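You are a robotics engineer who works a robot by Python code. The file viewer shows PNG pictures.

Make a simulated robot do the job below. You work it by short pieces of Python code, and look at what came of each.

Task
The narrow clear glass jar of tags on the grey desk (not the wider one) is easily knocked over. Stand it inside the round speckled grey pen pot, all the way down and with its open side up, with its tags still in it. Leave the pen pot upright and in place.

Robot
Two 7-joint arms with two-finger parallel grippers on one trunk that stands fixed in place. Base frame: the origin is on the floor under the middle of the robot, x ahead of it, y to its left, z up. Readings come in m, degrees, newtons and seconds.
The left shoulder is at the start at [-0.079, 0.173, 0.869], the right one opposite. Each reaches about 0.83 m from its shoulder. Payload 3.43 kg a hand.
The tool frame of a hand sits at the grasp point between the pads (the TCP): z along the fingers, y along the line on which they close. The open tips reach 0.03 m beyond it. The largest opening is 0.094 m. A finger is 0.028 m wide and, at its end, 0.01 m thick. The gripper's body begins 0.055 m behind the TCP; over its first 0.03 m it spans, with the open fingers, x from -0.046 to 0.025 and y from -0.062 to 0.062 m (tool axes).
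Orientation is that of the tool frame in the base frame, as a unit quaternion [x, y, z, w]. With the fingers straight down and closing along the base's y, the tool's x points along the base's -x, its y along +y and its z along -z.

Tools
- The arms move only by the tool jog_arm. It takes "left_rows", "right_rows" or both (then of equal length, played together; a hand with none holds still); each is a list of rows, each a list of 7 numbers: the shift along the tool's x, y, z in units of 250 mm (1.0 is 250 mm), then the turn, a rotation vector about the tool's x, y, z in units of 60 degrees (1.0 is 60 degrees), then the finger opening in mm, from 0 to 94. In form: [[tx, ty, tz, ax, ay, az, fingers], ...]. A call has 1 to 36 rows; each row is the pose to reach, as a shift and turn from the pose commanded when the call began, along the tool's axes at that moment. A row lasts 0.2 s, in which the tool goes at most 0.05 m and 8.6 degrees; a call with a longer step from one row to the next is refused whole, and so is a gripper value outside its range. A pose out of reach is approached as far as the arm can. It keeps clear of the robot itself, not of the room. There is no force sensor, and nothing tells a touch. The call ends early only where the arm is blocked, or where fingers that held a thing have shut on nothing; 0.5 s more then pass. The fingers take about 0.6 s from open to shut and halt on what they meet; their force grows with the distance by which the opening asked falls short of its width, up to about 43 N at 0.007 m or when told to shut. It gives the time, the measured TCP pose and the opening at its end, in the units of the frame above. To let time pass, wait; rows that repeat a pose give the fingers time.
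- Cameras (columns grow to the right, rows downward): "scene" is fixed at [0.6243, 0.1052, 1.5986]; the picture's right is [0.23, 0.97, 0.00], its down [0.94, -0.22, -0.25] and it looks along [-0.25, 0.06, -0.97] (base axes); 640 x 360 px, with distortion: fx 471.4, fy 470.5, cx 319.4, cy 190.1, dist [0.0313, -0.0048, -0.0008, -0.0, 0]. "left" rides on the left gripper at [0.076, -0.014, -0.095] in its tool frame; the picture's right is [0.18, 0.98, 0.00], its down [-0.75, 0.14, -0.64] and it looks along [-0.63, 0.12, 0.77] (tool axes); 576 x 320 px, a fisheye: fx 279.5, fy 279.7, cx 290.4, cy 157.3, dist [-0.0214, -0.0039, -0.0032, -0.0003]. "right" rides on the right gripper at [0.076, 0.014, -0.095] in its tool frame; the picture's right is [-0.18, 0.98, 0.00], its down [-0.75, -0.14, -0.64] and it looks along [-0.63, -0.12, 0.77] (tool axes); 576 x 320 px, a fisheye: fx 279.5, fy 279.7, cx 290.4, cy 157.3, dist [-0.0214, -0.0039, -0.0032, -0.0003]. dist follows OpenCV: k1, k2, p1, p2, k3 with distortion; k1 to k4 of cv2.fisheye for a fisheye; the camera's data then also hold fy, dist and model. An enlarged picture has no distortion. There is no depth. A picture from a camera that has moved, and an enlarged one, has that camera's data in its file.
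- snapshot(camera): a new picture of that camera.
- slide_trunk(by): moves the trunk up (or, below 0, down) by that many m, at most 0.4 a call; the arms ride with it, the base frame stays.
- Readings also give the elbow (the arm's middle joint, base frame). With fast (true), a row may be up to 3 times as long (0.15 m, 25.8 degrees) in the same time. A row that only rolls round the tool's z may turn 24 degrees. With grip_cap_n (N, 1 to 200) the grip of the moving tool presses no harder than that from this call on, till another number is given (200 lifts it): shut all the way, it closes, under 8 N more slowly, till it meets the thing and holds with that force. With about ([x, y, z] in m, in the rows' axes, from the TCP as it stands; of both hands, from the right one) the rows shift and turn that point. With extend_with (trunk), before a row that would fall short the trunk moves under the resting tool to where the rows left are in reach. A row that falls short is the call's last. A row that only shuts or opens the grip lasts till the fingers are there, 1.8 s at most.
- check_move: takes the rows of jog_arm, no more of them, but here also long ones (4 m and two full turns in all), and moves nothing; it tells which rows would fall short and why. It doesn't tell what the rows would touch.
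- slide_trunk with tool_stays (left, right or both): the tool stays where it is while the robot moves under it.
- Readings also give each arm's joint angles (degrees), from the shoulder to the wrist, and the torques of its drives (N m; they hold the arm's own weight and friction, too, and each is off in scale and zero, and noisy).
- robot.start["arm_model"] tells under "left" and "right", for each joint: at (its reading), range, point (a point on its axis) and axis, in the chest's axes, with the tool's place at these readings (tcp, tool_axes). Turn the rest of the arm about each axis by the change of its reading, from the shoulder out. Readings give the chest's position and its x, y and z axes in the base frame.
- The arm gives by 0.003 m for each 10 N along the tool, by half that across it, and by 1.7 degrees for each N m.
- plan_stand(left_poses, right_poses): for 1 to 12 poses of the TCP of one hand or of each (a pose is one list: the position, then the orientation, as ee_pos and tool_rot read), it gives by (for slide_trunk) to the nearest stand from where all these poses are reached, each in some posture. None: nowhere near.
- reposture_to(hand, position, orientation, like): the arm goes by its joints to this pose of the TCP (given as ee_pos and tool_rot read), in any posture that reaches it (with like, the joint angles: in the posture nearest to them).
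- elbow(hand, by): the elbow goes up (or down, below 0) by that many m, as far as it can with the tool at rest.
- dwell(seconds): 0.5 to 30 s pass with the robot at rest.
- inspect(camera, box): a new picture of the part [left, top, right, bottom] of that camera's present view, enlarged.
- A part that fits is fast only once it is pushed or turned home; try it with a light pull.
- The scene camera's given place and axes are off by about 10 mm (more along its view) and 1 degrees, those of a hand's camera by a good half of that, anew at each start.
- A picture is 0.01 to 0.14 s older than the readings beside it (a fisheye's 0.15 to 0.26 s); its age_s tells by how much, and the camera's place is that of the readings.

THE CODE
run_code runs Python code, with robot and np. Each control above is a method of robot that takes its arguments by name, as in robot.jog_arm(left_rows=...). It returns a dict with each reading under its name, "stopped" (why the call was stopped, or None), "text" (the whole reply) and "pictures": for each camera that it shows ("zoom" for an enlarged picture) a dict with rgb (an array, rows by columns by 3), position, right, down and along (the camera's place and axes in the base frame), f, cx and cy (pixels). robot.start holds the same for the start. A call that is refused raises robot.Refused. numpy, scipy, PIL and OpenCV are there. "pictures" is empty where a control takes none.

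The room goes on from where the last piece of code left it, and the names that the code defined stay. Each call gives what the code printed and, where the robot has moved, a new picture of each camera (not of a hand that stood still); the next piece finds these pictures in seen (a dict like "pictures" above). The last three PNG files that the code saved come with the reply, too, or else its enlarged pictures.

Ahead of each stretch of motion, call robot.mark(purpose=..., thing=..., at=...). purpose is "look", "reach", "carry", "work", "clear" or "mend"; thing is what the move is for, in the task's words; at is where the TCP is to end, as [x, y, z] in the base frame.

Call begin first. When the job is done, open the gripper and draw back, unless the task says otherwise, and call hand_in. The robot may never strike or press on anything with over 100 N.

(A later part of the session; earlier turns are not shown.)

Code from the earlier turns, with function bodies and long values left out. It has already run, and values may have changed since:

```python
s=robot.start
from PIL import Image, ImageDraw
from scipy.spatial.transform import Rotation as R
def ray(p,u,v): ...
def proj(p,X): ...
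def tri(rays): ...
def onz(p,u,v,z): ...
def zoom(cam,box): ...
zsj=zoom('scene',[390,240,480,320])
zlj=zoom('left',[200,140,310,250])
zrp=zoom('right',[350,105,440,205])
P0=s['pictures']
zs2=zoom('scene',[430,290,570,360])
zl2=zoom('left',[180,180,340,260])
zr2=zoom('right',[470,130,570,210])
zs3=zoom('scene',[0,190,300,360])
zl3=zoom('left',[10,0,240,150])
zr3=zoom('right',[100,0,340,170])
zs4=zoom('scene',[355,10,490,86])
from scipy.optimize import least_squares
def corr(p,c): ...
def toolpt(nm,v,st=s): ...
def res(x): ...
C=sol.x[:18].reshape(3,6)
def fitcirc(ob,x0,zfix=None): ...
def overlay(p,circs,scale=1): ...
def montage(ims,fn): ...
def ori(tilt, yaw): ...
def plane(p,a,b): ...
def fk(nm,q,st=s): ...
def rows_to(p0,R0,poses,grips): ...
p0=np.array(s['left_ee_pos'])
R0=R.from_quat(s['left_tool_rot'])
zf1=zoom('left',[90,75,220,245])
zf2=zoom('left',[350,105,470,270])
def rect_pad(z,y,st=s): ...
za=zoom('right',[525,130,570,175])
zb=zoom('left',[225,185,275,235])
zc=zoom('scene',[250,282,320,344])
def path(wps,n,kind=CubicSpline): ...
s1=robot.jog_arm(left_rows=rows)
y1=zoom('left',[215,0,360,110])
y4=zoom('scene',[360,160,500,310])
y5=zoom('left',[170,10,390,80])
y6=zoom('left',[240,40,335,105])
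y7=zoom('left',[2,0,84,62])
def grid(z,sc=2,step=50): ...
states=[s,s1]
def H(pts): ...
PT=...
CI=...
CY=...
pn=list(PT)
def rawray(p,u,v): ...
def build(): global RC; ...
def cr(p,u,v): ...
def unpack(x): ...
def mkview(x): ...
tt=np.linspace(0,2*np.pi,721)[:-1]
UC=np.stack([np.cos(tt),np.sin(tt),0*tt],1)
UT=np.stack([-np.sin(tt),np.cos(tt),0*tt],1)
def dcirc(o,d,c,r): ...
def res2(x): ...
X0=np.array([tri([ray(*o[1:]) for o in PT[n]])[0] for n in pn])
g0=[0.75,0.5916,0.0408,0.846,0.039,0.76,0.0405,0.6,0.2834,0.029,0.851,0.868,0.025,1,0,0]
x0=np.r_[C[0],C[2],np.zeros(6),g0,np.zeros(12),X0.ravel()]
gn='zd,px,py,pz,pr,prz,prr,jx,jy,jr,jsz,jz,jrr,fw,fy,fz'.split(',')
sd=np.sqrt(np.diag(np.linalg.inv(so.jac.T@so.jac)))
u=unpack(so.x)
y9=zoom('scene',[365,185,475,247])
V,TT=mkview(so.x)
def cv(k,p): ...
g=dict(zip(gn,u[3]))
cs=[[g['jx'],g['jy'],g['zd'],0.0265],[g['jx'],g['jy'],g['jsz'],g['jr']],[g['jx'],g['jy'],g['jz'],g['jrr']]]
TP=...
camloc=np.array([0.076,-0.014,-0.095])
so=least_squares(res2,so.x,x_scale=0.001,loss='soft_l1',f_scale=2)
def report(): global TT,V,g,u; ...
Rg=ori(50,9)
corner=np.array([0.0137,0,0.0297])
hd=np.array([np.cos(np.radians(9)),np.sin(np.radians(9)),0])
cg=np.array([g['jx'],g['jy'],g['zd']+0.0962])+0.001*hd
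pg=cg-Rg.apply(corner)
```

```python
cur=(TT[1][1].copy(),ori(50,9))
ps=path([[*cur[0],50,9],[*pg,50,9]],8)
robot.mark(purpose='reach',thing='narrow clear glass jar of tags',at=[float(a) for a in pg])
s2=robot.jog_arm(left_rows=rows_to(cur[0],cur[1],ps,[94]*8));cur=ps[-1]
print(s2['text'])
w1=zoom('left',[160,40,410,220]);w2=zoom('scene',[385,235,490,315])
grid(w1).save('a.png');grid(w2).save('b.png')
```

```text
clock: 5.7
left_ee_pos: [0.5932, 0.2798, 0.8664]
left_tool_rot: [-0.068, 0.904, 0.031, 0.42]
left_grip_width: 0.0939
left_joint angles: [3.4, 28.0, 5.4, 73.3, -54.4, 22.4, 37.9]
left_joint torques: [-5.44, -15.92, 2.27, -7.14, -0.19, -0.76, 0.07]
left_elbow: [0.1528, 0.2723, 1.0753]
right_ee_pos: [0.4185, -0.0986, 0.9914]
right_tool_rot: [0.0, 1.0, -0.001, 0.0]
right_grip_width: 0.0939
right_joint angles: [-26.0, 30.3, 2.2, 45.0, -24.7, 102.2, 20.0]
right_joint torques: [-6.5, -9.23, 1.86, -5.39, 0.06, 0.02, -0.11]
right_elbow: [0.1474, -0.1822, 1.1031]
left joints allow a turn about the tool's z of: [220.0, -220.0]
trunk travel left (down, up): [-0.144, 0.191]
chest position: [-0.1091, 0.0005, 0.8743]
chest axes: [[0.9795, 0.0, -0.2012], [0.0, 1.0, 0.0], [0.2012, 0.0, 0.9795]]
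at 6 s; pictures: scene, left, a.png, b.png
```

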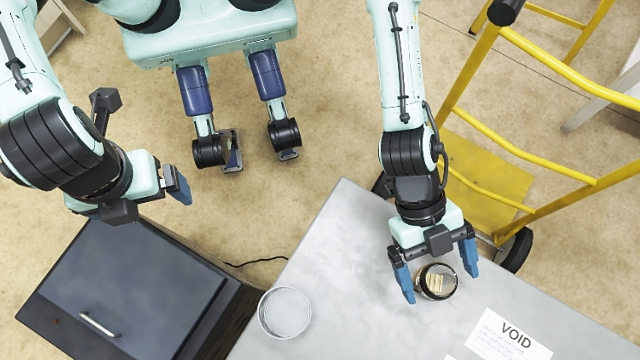

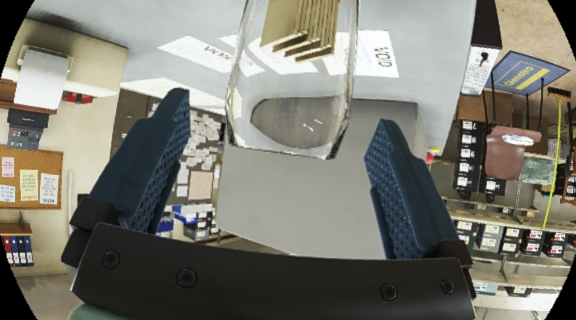

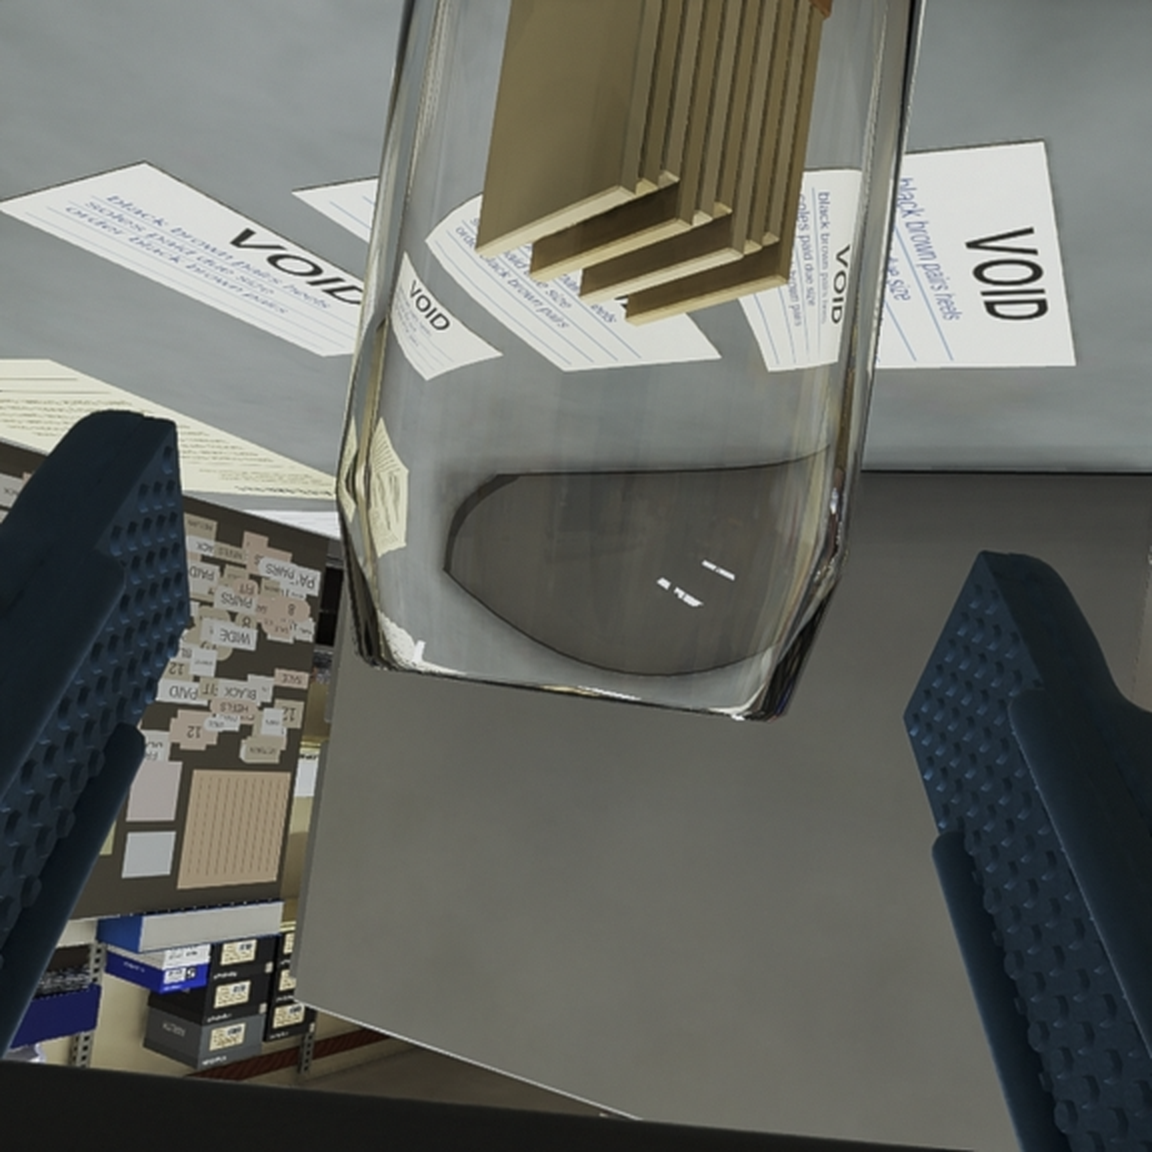

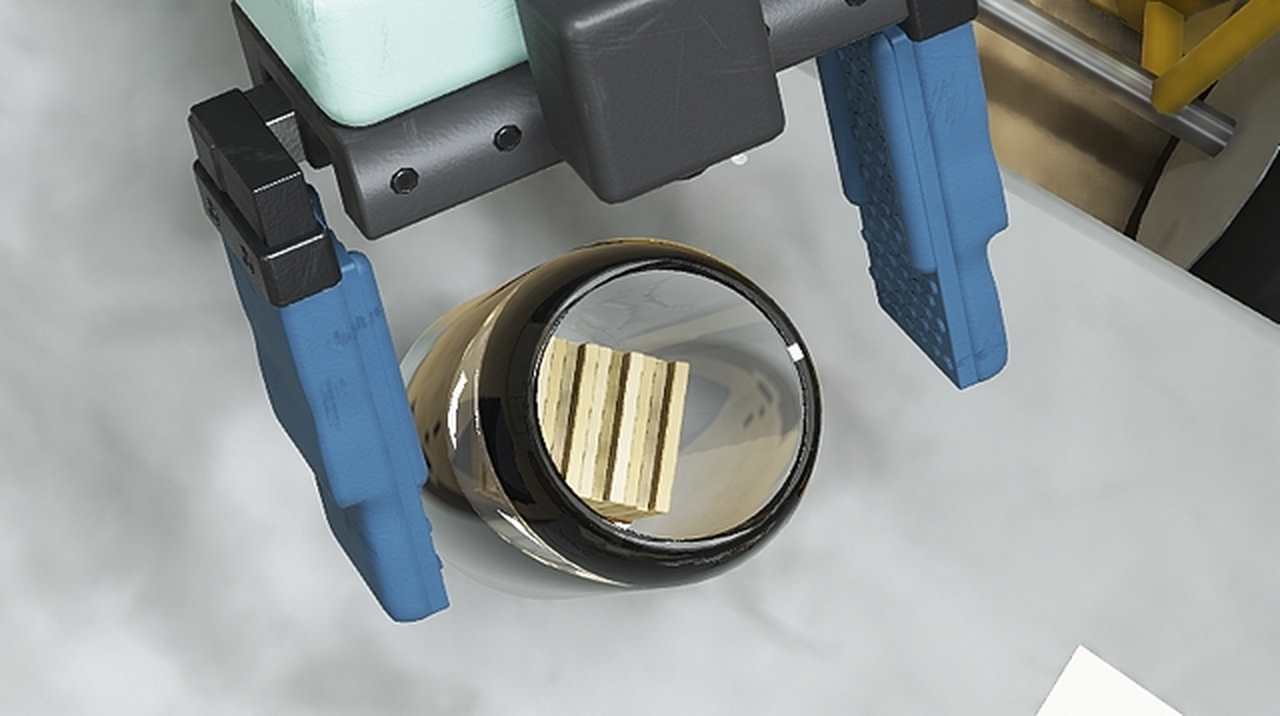

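```python
def addstate(st):
    global so
    n=len(states);x=np.r_[so.x[:34+6*n],np.zeros(6),so.x[34+6*n:]];states.append(st);return x
x=addstate(s2)
PT['CTL'].append((2,w1,1043/2,140/2));PT['CTR'].append((2,w1,1076/2,366/2));PT['BBL'].append((2,w1,292/2,191/2));PT['ATL'].append((2,w1,145/2,163/2))
TP+=[('S',w2,449/2,606/2,2,[-0.014,-0.047,0.03]),('S',w2,960/2,390/2,2,[-0.014,0.047,0.03]),('S',w2,879/2,302/2,2,[0.014,0.047,0.03])]*2
TP+=[(2,w1,175/2,421/2,2,[0.014,-0.047,0.03]),(2,w1,980/2,551/2,2,[0.014,0.047,0.03]),(2,w1,904/2,718/2,2,[-0.014,0.047,0.03]),(2,w1,191/2,615/2,2,[-0.014,-0.047,0.03])]
CY.append((2,w1,H([(405,0),(338,490),(926,0),(848,560)])))
CI['jrim'].append((2,w1,H([(560,693),(450,679),(680,711)])))
so=least_squares(res2,x,x_scale=0.001,loss='soft_l1',f_scale=2);report()
corner=np.array([0.014*g['fw'],0,0.03+g['fz']])
cw=TT[2][1]+TT[2][0]@corner
dv=cw-[g['jx'],g['jy'],g['zd']];print('corner along',dv@hd,'lateral',dv@[-hd[1],hd[0],0],'height',dv[2],'below shoulder',g['jsz']-cw[2],'pot top',g['pz']+0.0025-g['zd'])
print(TT[2])
```

```text
79.86779317504627 292 3.778702262258581
[-0.0055 -0.0017 -0.0084 -0.0147  0.0082 -0.0059]
[ 0.0017 -0.0012 -0.0063 -0.0065  0.006  -0.0145]
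[ 0.0008  0.0038  0.0084 -0.0007 -0.0038  0.0086]
[[ 0.0004 -0.0009  0.0009 -0.0009 -0.0014 -0.0023]
 [-0.0006  0.0005 -0.0005  0.002   0.0013  0.0039]
 [ 0.0002  0.0004 -0.     -0.0004  0.0001 -0.0013]]
zd 0.7407(0.0012), px 0.5980(0.0011), py 0.0385(0.0011), pz 0.8351(0.0009), pr 0.0396(0.0002), prz 0.7499(0.0012), prr 0.0410(0.0003), jx 0.6076(0.0010), jy 0.2830(0.0006), jr 0.0296(0.0002), jsz 0.8423(0.0009), jz 0.8611(0.0008), jrr 0.0245(0.0002), fw 0.9715(0.0093), fy 0.0008(0.0002), fz -0.0008(0.0008)
corner along -0.0009454491403337491 lateral -0.0007596742079344225 height 0.09642743380953389 below shoulder 0.005199530364338512 pot top 0.09688917240546358
(array([[-0.6378, -0.1479,  0.7558],
       [-0.0964,  0.989 ,  0.1121],
       [-0.7641, -0.0014, -0.6451]]), array([0.5934, 0.2802, 0.8664]))
at 6 s; pictures: none, as the robot has not moved
```

```python
lat=np.array([-hd[1],hd[0],0])
d=0.0015*hd+0.0007*lat+[0,0,-0.0005]
tg=(cur[0]+d,cur[1])
robot.mark(purpose='reach',thing='narrow clear glass jar of tags',at=[float(a) for a in TT[2][1]+d])
s3=robot.jog_arm(left_rows=rows_to(cur[0],cur[1],[tg,tg],[80,0]),grip_cap_n=22);cur=tg
print(s3['text'])
w3=zoom('left',[160,40,410,220]);w4=zoom('scene',[385,235,490,315])
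grid(w3).save('a.png');grid(w4).save('b.png')
```

```text
clock: 7.6
left_ee_pos: [0.5942, 0.282, 0.8637]
left_tool_rot: [-0.071, 0.904, 0.032, 0.42]
left_grip_width: 0.0583
left_joint angles: [3.4, 28.4, 5.3, 72.7, -54.3, 22.5, 38.0]
left_joint torques: [-6.17, -15.95, 2.44, -7.14, -0.19, -0.62, 0.1]
left_elbow: [0.1489, 0.2726, 1.0756]
right_ee_pos: [0.4184, -0.0986, 0.9914]
right_tool_rot: [0.0, 1.0, -0.001, 0.0]
right_grip_width: 0.0939
right_joint angles: [-26.0, 30.3, 2.2, 45.0, -24.7, 102.2, 20.0]
right_joint torques: [-6.68, -9.48, 1.84, -5.57, 0.04, -0.02, -0.1]
right_elbow: [0.1474, -0.1822, 1.1031]
left joints allow a turn about the tool's z of: [220.0, -220.0]
trunk travel left (down, up): [-0.144, 0.191]
chest position: [-0.1091, 0.0005, 0.8743]
chest axes: [[0.9795, 0.0, -0.2012], [0.0, 1.0, 0.0], [0.2012, 0.0, 0.9795]]
at 8 s; pictures: scene, left, a.png, b.png
```

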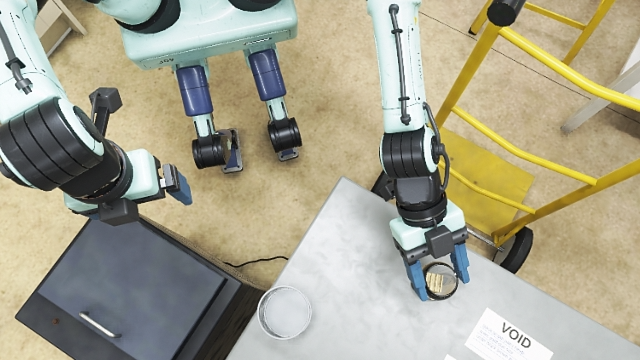

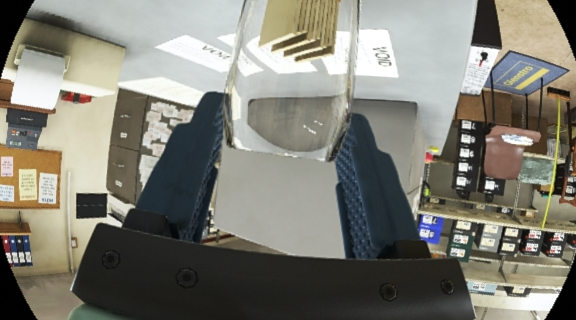

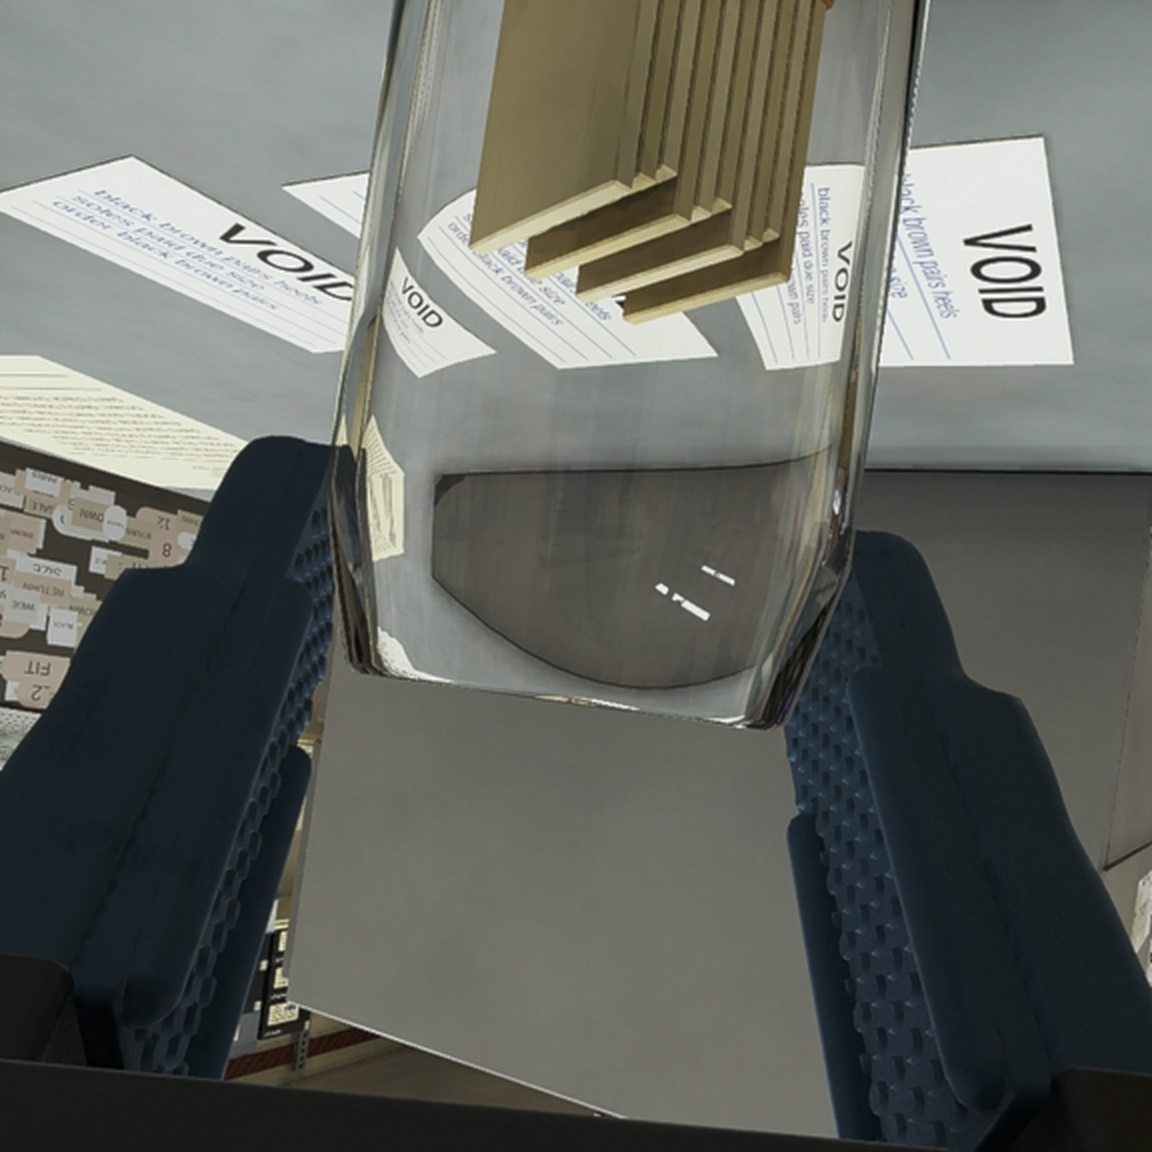

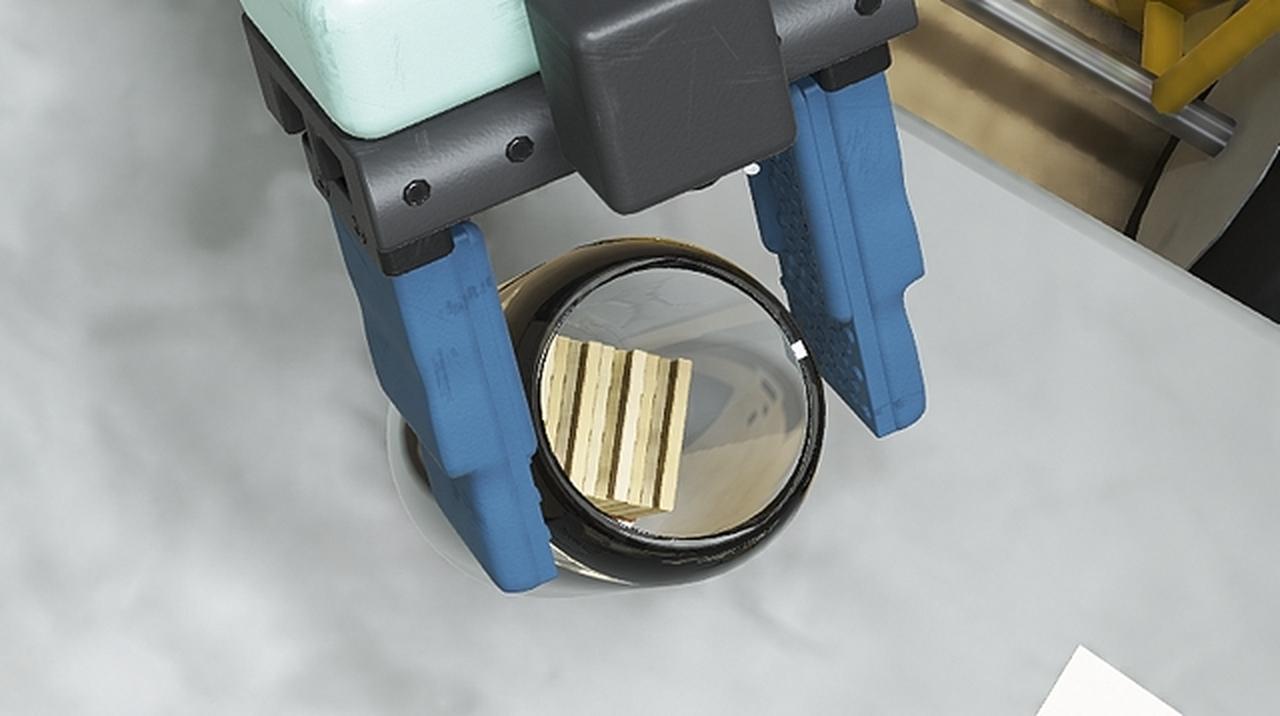

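```python
pgrasp=TT[2][1]+d
Rgr=R.from_matrix(TT[2][0])
jloc=Rgr.inv().apply(np.array([g['jx'],g['jy']+0.0003,g['zd']])-pgrasp);print('jar base in tool',jloc)
cur=(pgrasp.copy(),ori(50,9))
tgt=pgrasp+[0,0,0.025]
ps=path([[*cur[0],50,9],[*tgt,50,9]],4)
robot.mark(purpose='carry',thing='narrow clear glass jar of tags',at=[float(a) for a in tgt])
s4=robot.jog_arm(left_rows=rows_to(cur[0],cur[1],ps,[0]*4));cur=ps[-1]
print(s4['text'])
w5=zoom('left',[160,40,410,220]);w6=zoom('right',[495,95,575,180])
grid(w5).save('a.png');grid(w6,1).save('b.png')
```

```text
jar base in tool [0.0872 0.0005 0.0907]
clock: 8.9
left_ee_pos: [0.5961, 0.2815, 0.8893]
left_tool_rot: [-0.071, 0.904, 0.033, 0.419]
left_grip_width: 0.0586
left_joint angles: [4.1, 27.3, 8.0, 70.1, -51.2, 26.4, 33.6]
left_joint torques: [-5.66, -17.97, 3.41, -8.61, -0.18, -0.97, -0.04]
left_elbow: [0.1491, 0.2737, 1.0782]
right_ee_pos: [0.4186, -0.0985, 0.9913]
right_tool_rot: [0.0, 1.0, -0.001, 0.0]
right_grip_width: 0.0939
right_joint angles: [-26.0, 30.3, 2.2, 45.0, -24.7, 102.2, 20.0]
right_joint torques: [-6.47, -9.46, 1.81, -5.35, 0.04, -0.03, -0.11]
right_elbow: [0.1474, -0.1822, 1.1031]
left joints allow a turn about the tool's z of: [210.0, -210.0]
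trunk travel left (down, up): [-0.144, 0.191]
chest position: [-0.1089, 0.0005, 0.8743]
chest axes: [[0.9795, 0.0, -0.2014], [0.0, 1.0, -0.0001], [0.2014, 0.0001, 0.9795]]
at 9 s; pictures: scene, left, a.png, b.png
```

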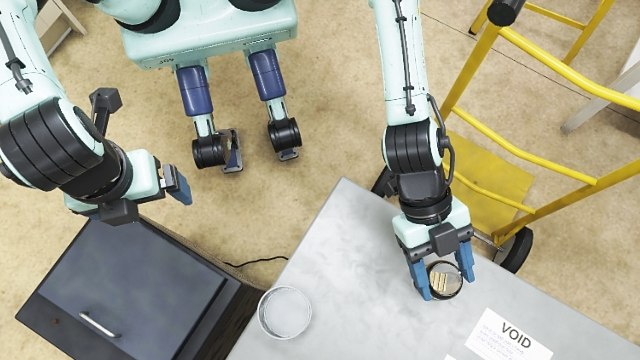

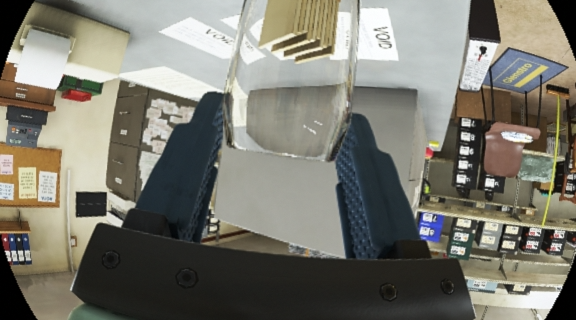

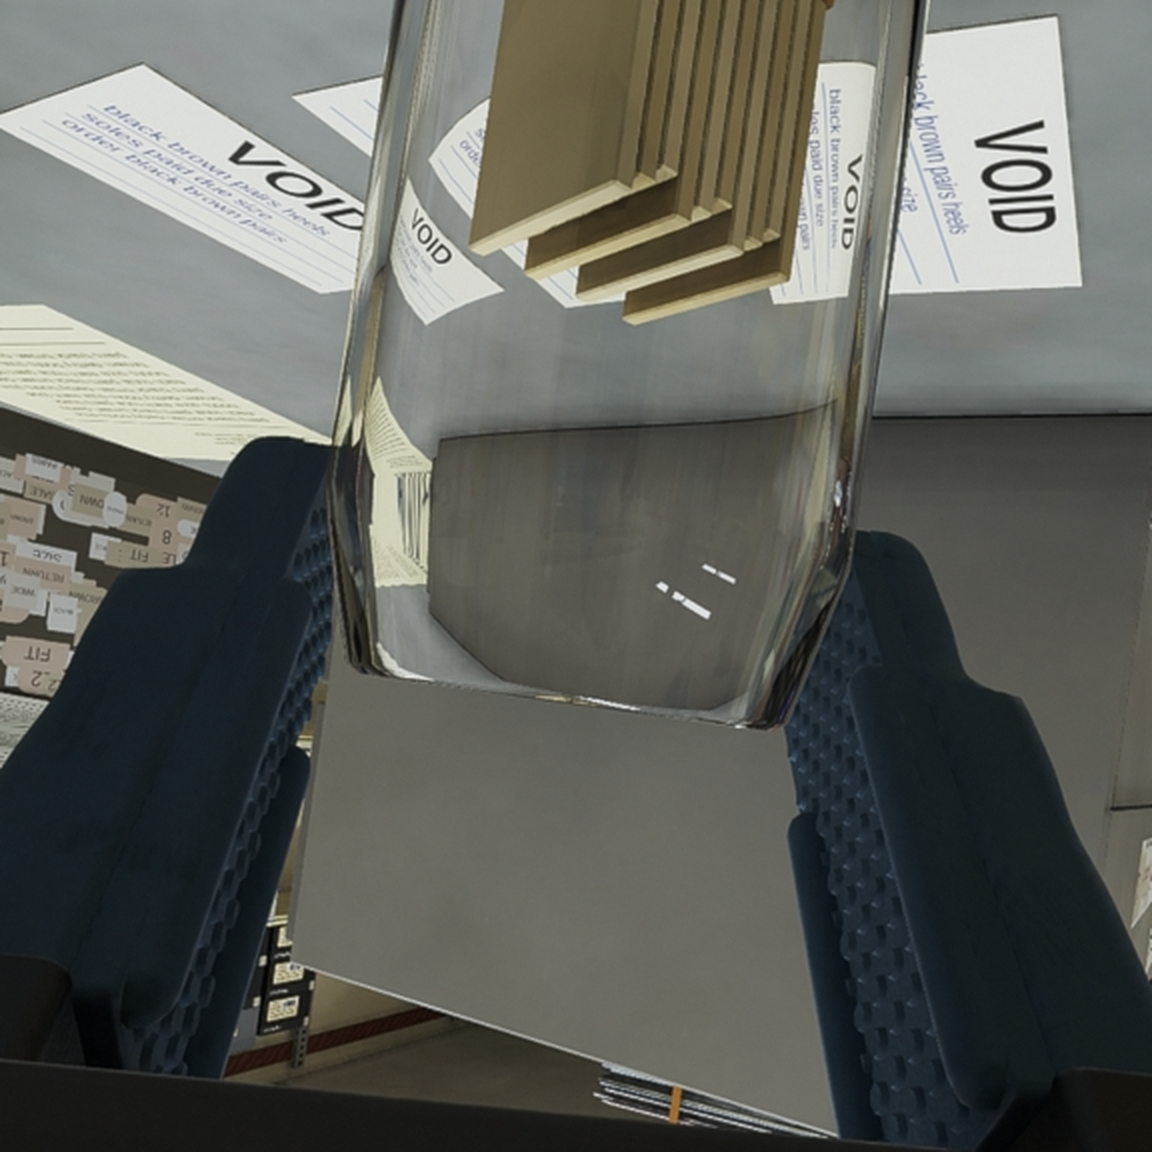

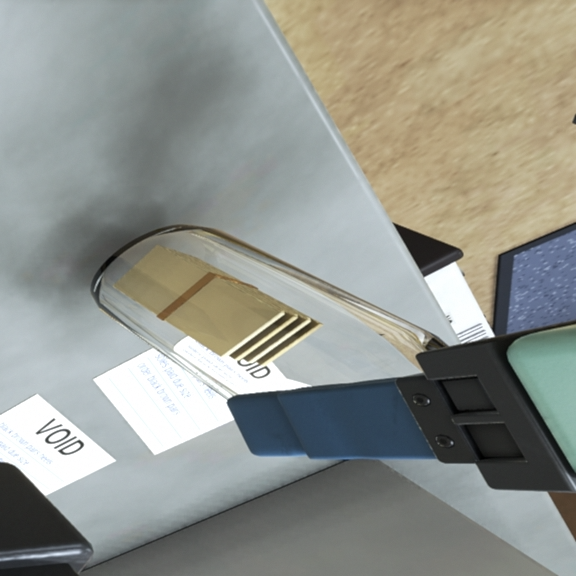

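```python
YAW=-14
Rp=ori(50,YAW)
ph=np.array([g['px'],g['py'],g['zd']+0.109])-Rp.apply(jloc);print(ph)
z0=pgrasp[2]
wps=[[*cur[0],50,9],[0.593,0.258,z0+0.07,50,7],[0.590,0.19,z0+0.112,50,0],[0.587,0.11,z0+0.121,50,-8],[*ph,50,YAW]]
ps=path(wps,17)
for p,Rk in ps:print(p,p+Rk.apply(jloc))
rows=rows_to(cur[0],cur[1],ps,[0]*len(ps))
ck=robot.check_move(left_rows=rows)['text'];print(ck)
if 'every row' in ck:
    robot.mark(purpose='carry',thing='narrow clear glass jar of tags',at=[float(a) for a in ph])
    s5=robot.jog_arm(left_rows=rows);cur=ps[-1]
    print(s5['text'])
    w7=zoom('scene',[225,265,335,360]);w8=zoom('left',[130,0,450,60]);w9=zoom('right',[340,120,500,260])
    grid(w7).save('a.png');grid(w8).save('b.png');grid(w9,1).save('c.png')
```

```text
[0.5848 0.0412 0.9748]
[0.5946 0.2803 0.8939] [0.6078 0.2829 0.7688]
[0.5944 0.2777 0.9022] [0.6076 0.2803 0.7771]
[0.5939 0.2725 0.9143] [0.6071 0.275  0.7892]
[0.5933 0.2638 0.9285] [0.6066 0.2661 0.8034]
[0.5926 0.2511 0.9432] [0.6059 0.253  0.818 ]
[0.5918 0.2342 0.9569] [0.6052 0.2358 0.8318]
[0.591  0.2137 0.9686] [0.6044 0.2148 0.8435]
[0.59   0.1909 0.9776] [0.6035 0.1914 0.8524]
[0.5891 0.167  0.9836] [0.6025 0.1669 0.8584]
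[0.5882 0.1431 0.9867] [0.6016 0.1425 0.8615]
[0.5874 0.1201 0.9873] [0.6007 0.1189 0.8621]
[0.5866 0.0987 0.986 ] [0.6    0.097  0.8608]
[0.586  0.0796 0.9834] [0.5993 0.0776 0.8583]
[0.5855 0.0638 0.9804] [0.5987 0.0614 0.8553]
[0.5851 0.0516 0.9776] [0.5983 0.0491 0.8524]
[0.5849 0.0439 0.9756] [0.5981 0.0412 0.8504]
[0.5848 0.0412 0.9748] [0.598  0.0385 0.8497]
every row is in reach
clock: 12.6
left_ee_pos: [0.5855, 0.0429, 0.9751]
left_tool_rot: [0.111, 0.9, -0.052, 0.419]
left_grip_width: 0.0586
left_joint angles: [-13.1, 32.6, 20.2, 59.8, -50.6, 41.5, 22.3]
left_joint torques: [-7.26, -16.63, 3.23, -7.59, -0.36, -1.17, 0.04]
left_elbow: [0.1652, 0.2064, 1.079]
right_ee_pos: [0.4186, -0.0985, 0.9913]
right_tool_rot: [0.0, 1.0, -0.001, 0.0]
right_grip_width: 0.0939
right_joint angles: [-26.0, 30.4, 2.2, 44.8, -24.8, 102.3, 19.9]
right_joint torques: [-6.5, -9.51, 1.79, -5.45, 0.04, -0.02, -0.09]
right_elbow: [0.146, -0.1821, 1.1017]
left joints allow a turn about the tool's z of: [200.0, -200.0]
trunk travel left (down, up): [-0.144, 0.191]
chest position: [-0.1089, 0.0005, 0.8738]
chest axes: [[0.9795, 0.0, -0.2016], [0.0, 1.0, 0.0], [0.2016, 0.0, 0.9795]]
at 13 s; pictures: scene, left, a.png, b.png, c.png
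```

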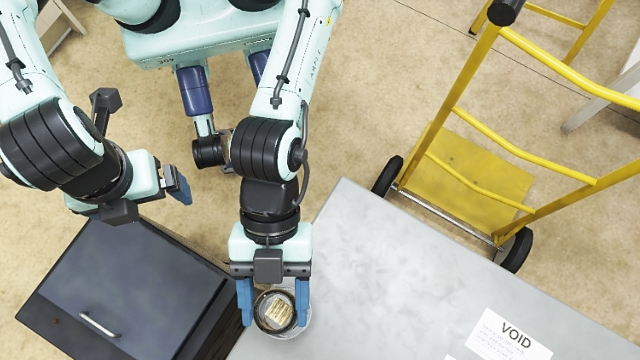

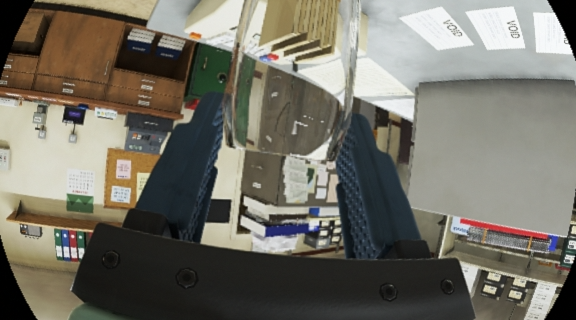

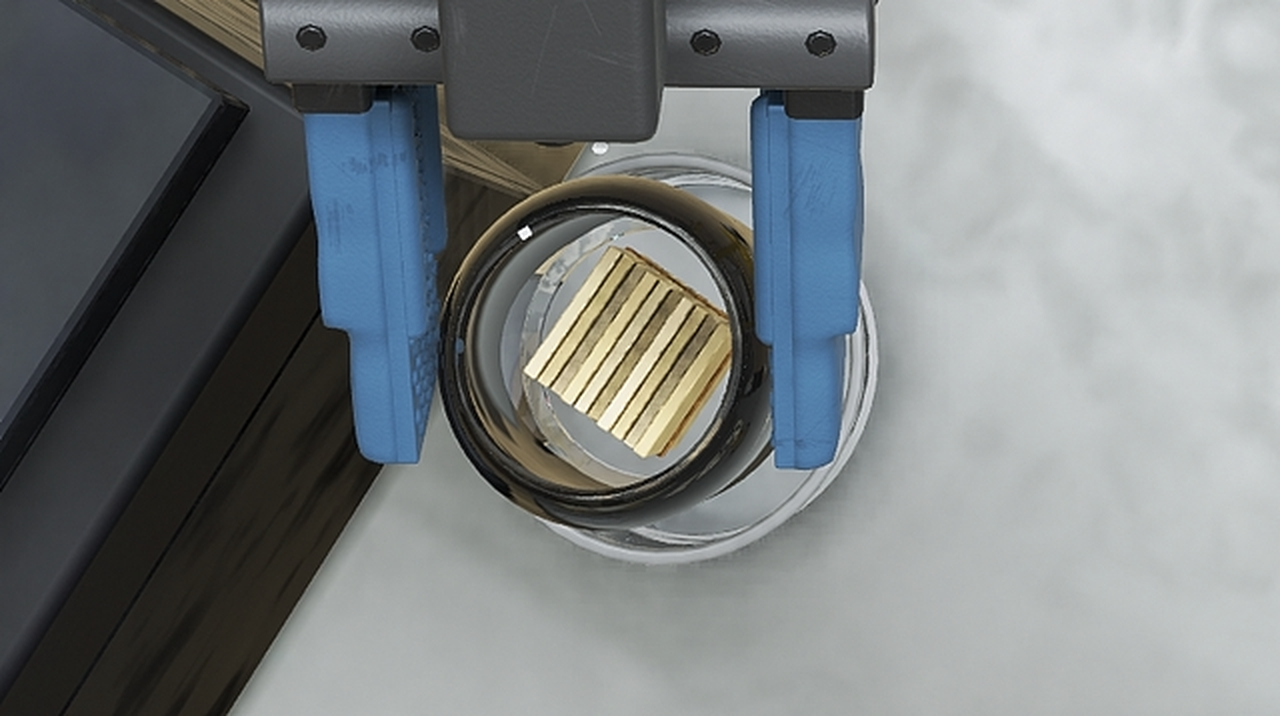

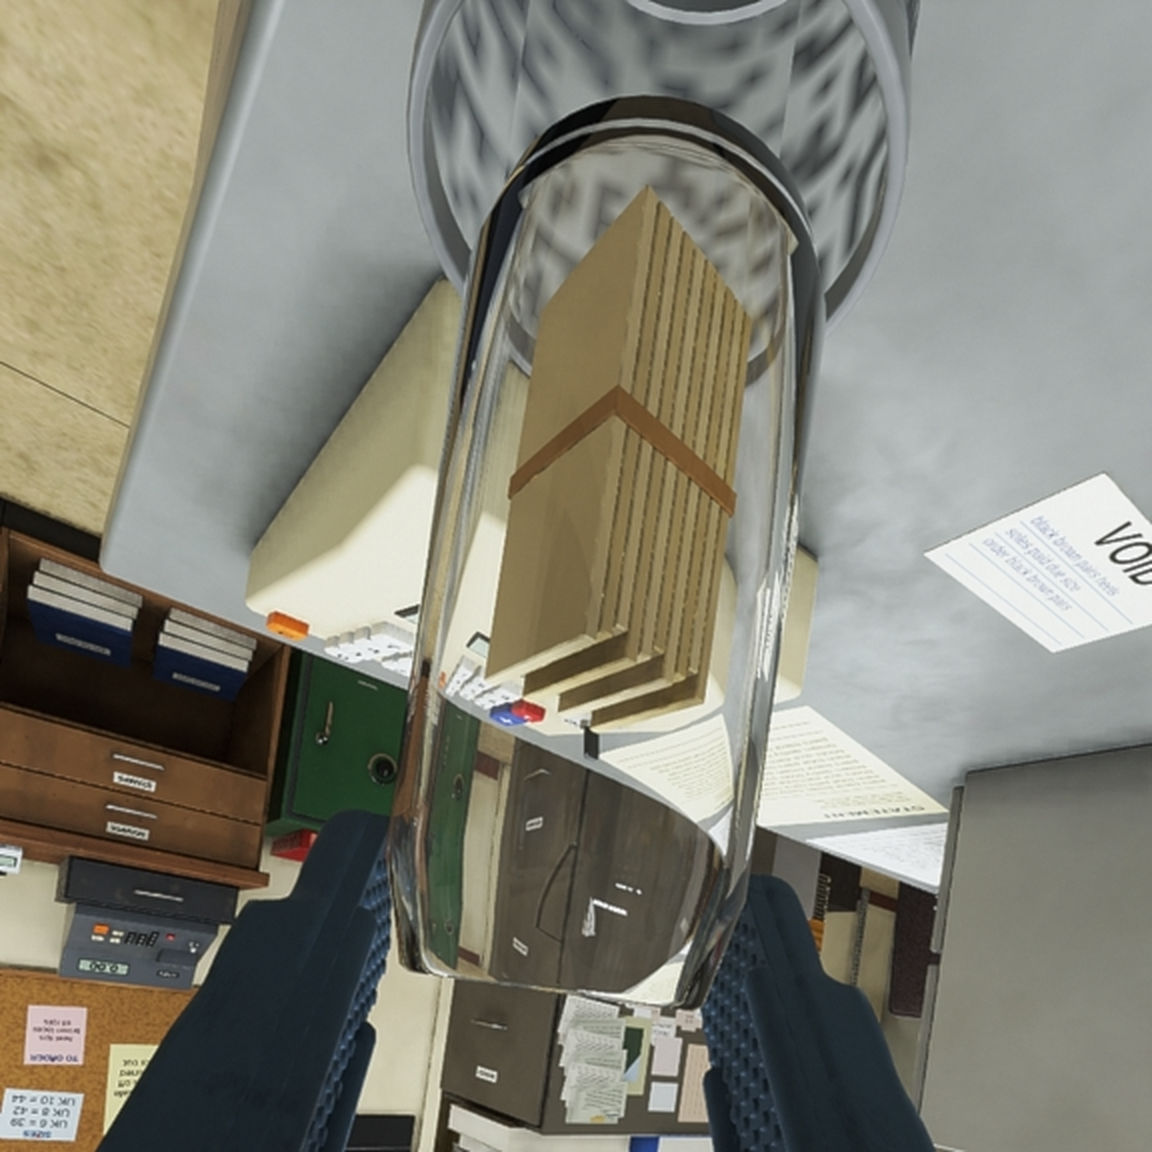

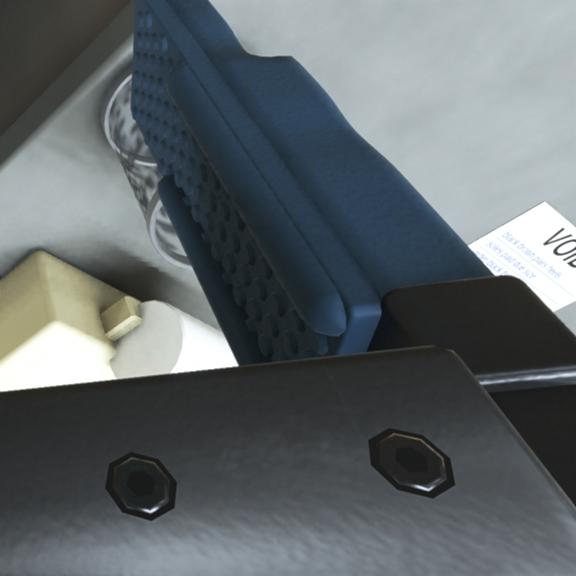

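```python
x=addstate(s5)
hw=0.0586/2
PT['ABL'].append((3,w8,924/2,553/2));PT['ATL'].append((3,w8,1104/2,473/2))
TP+=[('S',w7,418/2,463/2,3,[-0.014,-hw,0.03]),('S',w7,776/2,467/2,3,[-0.014,hw,0.03])]*2
CI['ptop'].append((3,w8,H([(416,100),(440,10),(425,200),(455,275),(899,150),(862,10),(870,260)])))
so=least_squares(res2,x,x_scale=0.001,loss='soft_l1',f_scale=2);report()
print(TT[3])
jb=TT[3][1]+TT[3][0]@jloc
jt=TT[3][1]+TT[3][0]@(jloc+Rgr.inv().apply([0,0,0.1204]))
print('base',jb,'top',jt,'pot',g['px'],g['py'])
print('rim from scene',fitcirc([(cv('S',w7),H([(447,352),(595,201),(742,352),(595,505)]))],[0.6,0.04,jt[2],0.0245],zfix=jt[2]))
cs=[[*jb,0.0265],[*jt,0.0245],[g['px'],g['py'],g['pz'],g['pr']]]
montage([overlay(cv(3,w8),cs),overlay(cv('S',w7),cs)],'a.png')
```

```text
84.86324073404595 323 3.9845889299453763
[-0.0078  0.0002 -0.0079 -0.0173  0.005  -0.0062]
[ 0.0011 -0.0012 -0.0059 -0.0072  0.0053 -0.0155]
[ 0.0009  0.0038  0.0083 -0.0011 -0.0039  0.0091]
[[ 0.0004 -0.0008  0.0009 -0.0016 -0.0018 -0.0026]
 [-0.0006  0.0005 -0.0004  0.001   0.0009  0.0032]
 [ 0.0002  0.0002  0.0001 -0.001  -0.0002 -0.002 ]
 [-0.0001 -0.     -0.0002  0.0027  0.0002  0.0015]]
zd 0.7406(0.0011), px 0.5981(0.0010), py 0.0381(0.0007), pz 0.8352(0.0009), pr 0.0397(0.0002), prz 0.7498(0.0011), prr 0.0411(0.0002), jx 0.6077(0.0009), jy 0.2829(0.0005), jr 0.0296(0.0002), jsz 0.8424(0.0008), jz 0.8612(0.0008), jrr 0.0245(0.0002), fw 0.9740(0.0090), fy 0.0008(0.0002), fz -0.0007(0.0008)
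(array([[-0.6249,  0.2417,  0.7424],
       [ 0.1572,  0.9703, -0.1836],
       [-0.7648,  0.002 , -0.6443]]), array([0.5854, 0.0429, 0.9749]))
base [0.5984 0.0404 0.8497] top [0.5982 0.04   0.9701] pot 0.5981074648338265 0.03811120160988726
rim from scene (array([0.5977, 0.0389, 0.9701, 0.0249]), np.float64(4.62012224556399e-05))
at 13 s; pictures: a.png
```

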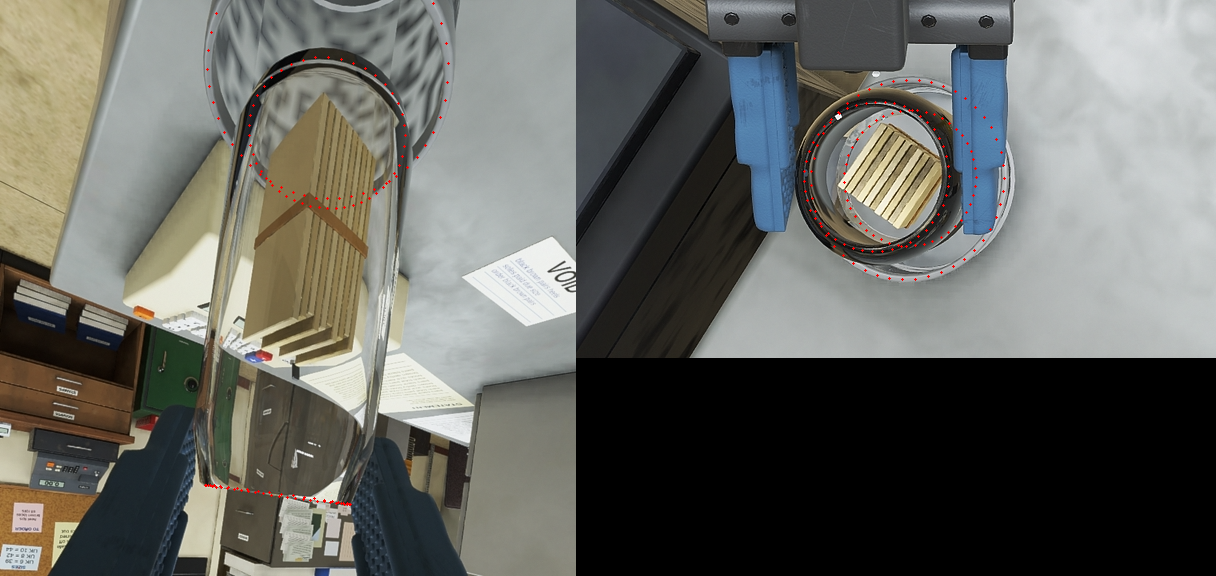

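```python
cur=(TT[3][1].copy(),ori(50,YAW))
tgt=cur[0]+[0.0003,-0.0013,-0.1025]
ps=path([[*cur[0],50,YAW],[*tgt,50,YAW]],11)
robot.mark(purpose='carry',thing='narrow clear glass jar of tags',at=[float(a) for a in tgt+[0,0,-0.0035]])
s6=robot.jog_arm(left_rows=rows_to(cur[0],cur[1],ps,[0]*len(ps)));cur=ps[-1]
print(s6['text'])
v1=zoom('left',[160,40,410,220]);v2=zoom('scene',[225,265,335,360]);v3=zoom('left',[180,0,420,30])
grid(v1).save('a.png');grid(v2).save('b.png');grid(v3).save('c.png')
```

```text
clock: 15.3
left_ee_pos: [0.5863, 0.0415, 0.8725]
left_tool_rot: [0.111, 0.9, -0.052, 0.419]
left_grip_width: 0.0586
left_joint angles: [-13.1, 34.4, 10.6, 73.7, -59.0, 25.0, 36.2]
left_joint torques: [-7.7, -17.51, 3.2, -7.63, -0.36, -1.08, 0.04]
left_elbow: [0.1732, 0.2062, 1.0724]
right_ee_pos: [0.4186, -0.0985, 0.9913]
right_tool_rot: [0.0, 1.0, -0.001, 0.0]
right_grip_width: 0.0939
right_joint angles: [-26.0, 30.4, 2.2, 44.8, -24.8, 102.3, 19.9]
right_joint torques: [-6.59, -9.38, 1.82, -5.52, 0.05, -0.03, -0.1]
right_elbow: [0.146, -0.1821, 1.1017]
left joints allow a turn about the tool's z of: [210.0, -220.0]
trunk travel left (down, up): [-0.144, 0.191]
chest position: [-0.1089, 0.0005, 0.8738]
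chest axes: [[0.9795, 0.0, -0.2016], [0.0, 1.0, 0.0], [0.2016, 0.0, 0.9795]]
at 15 s; pictures: scene, left, a.png, b.png, c.png
```

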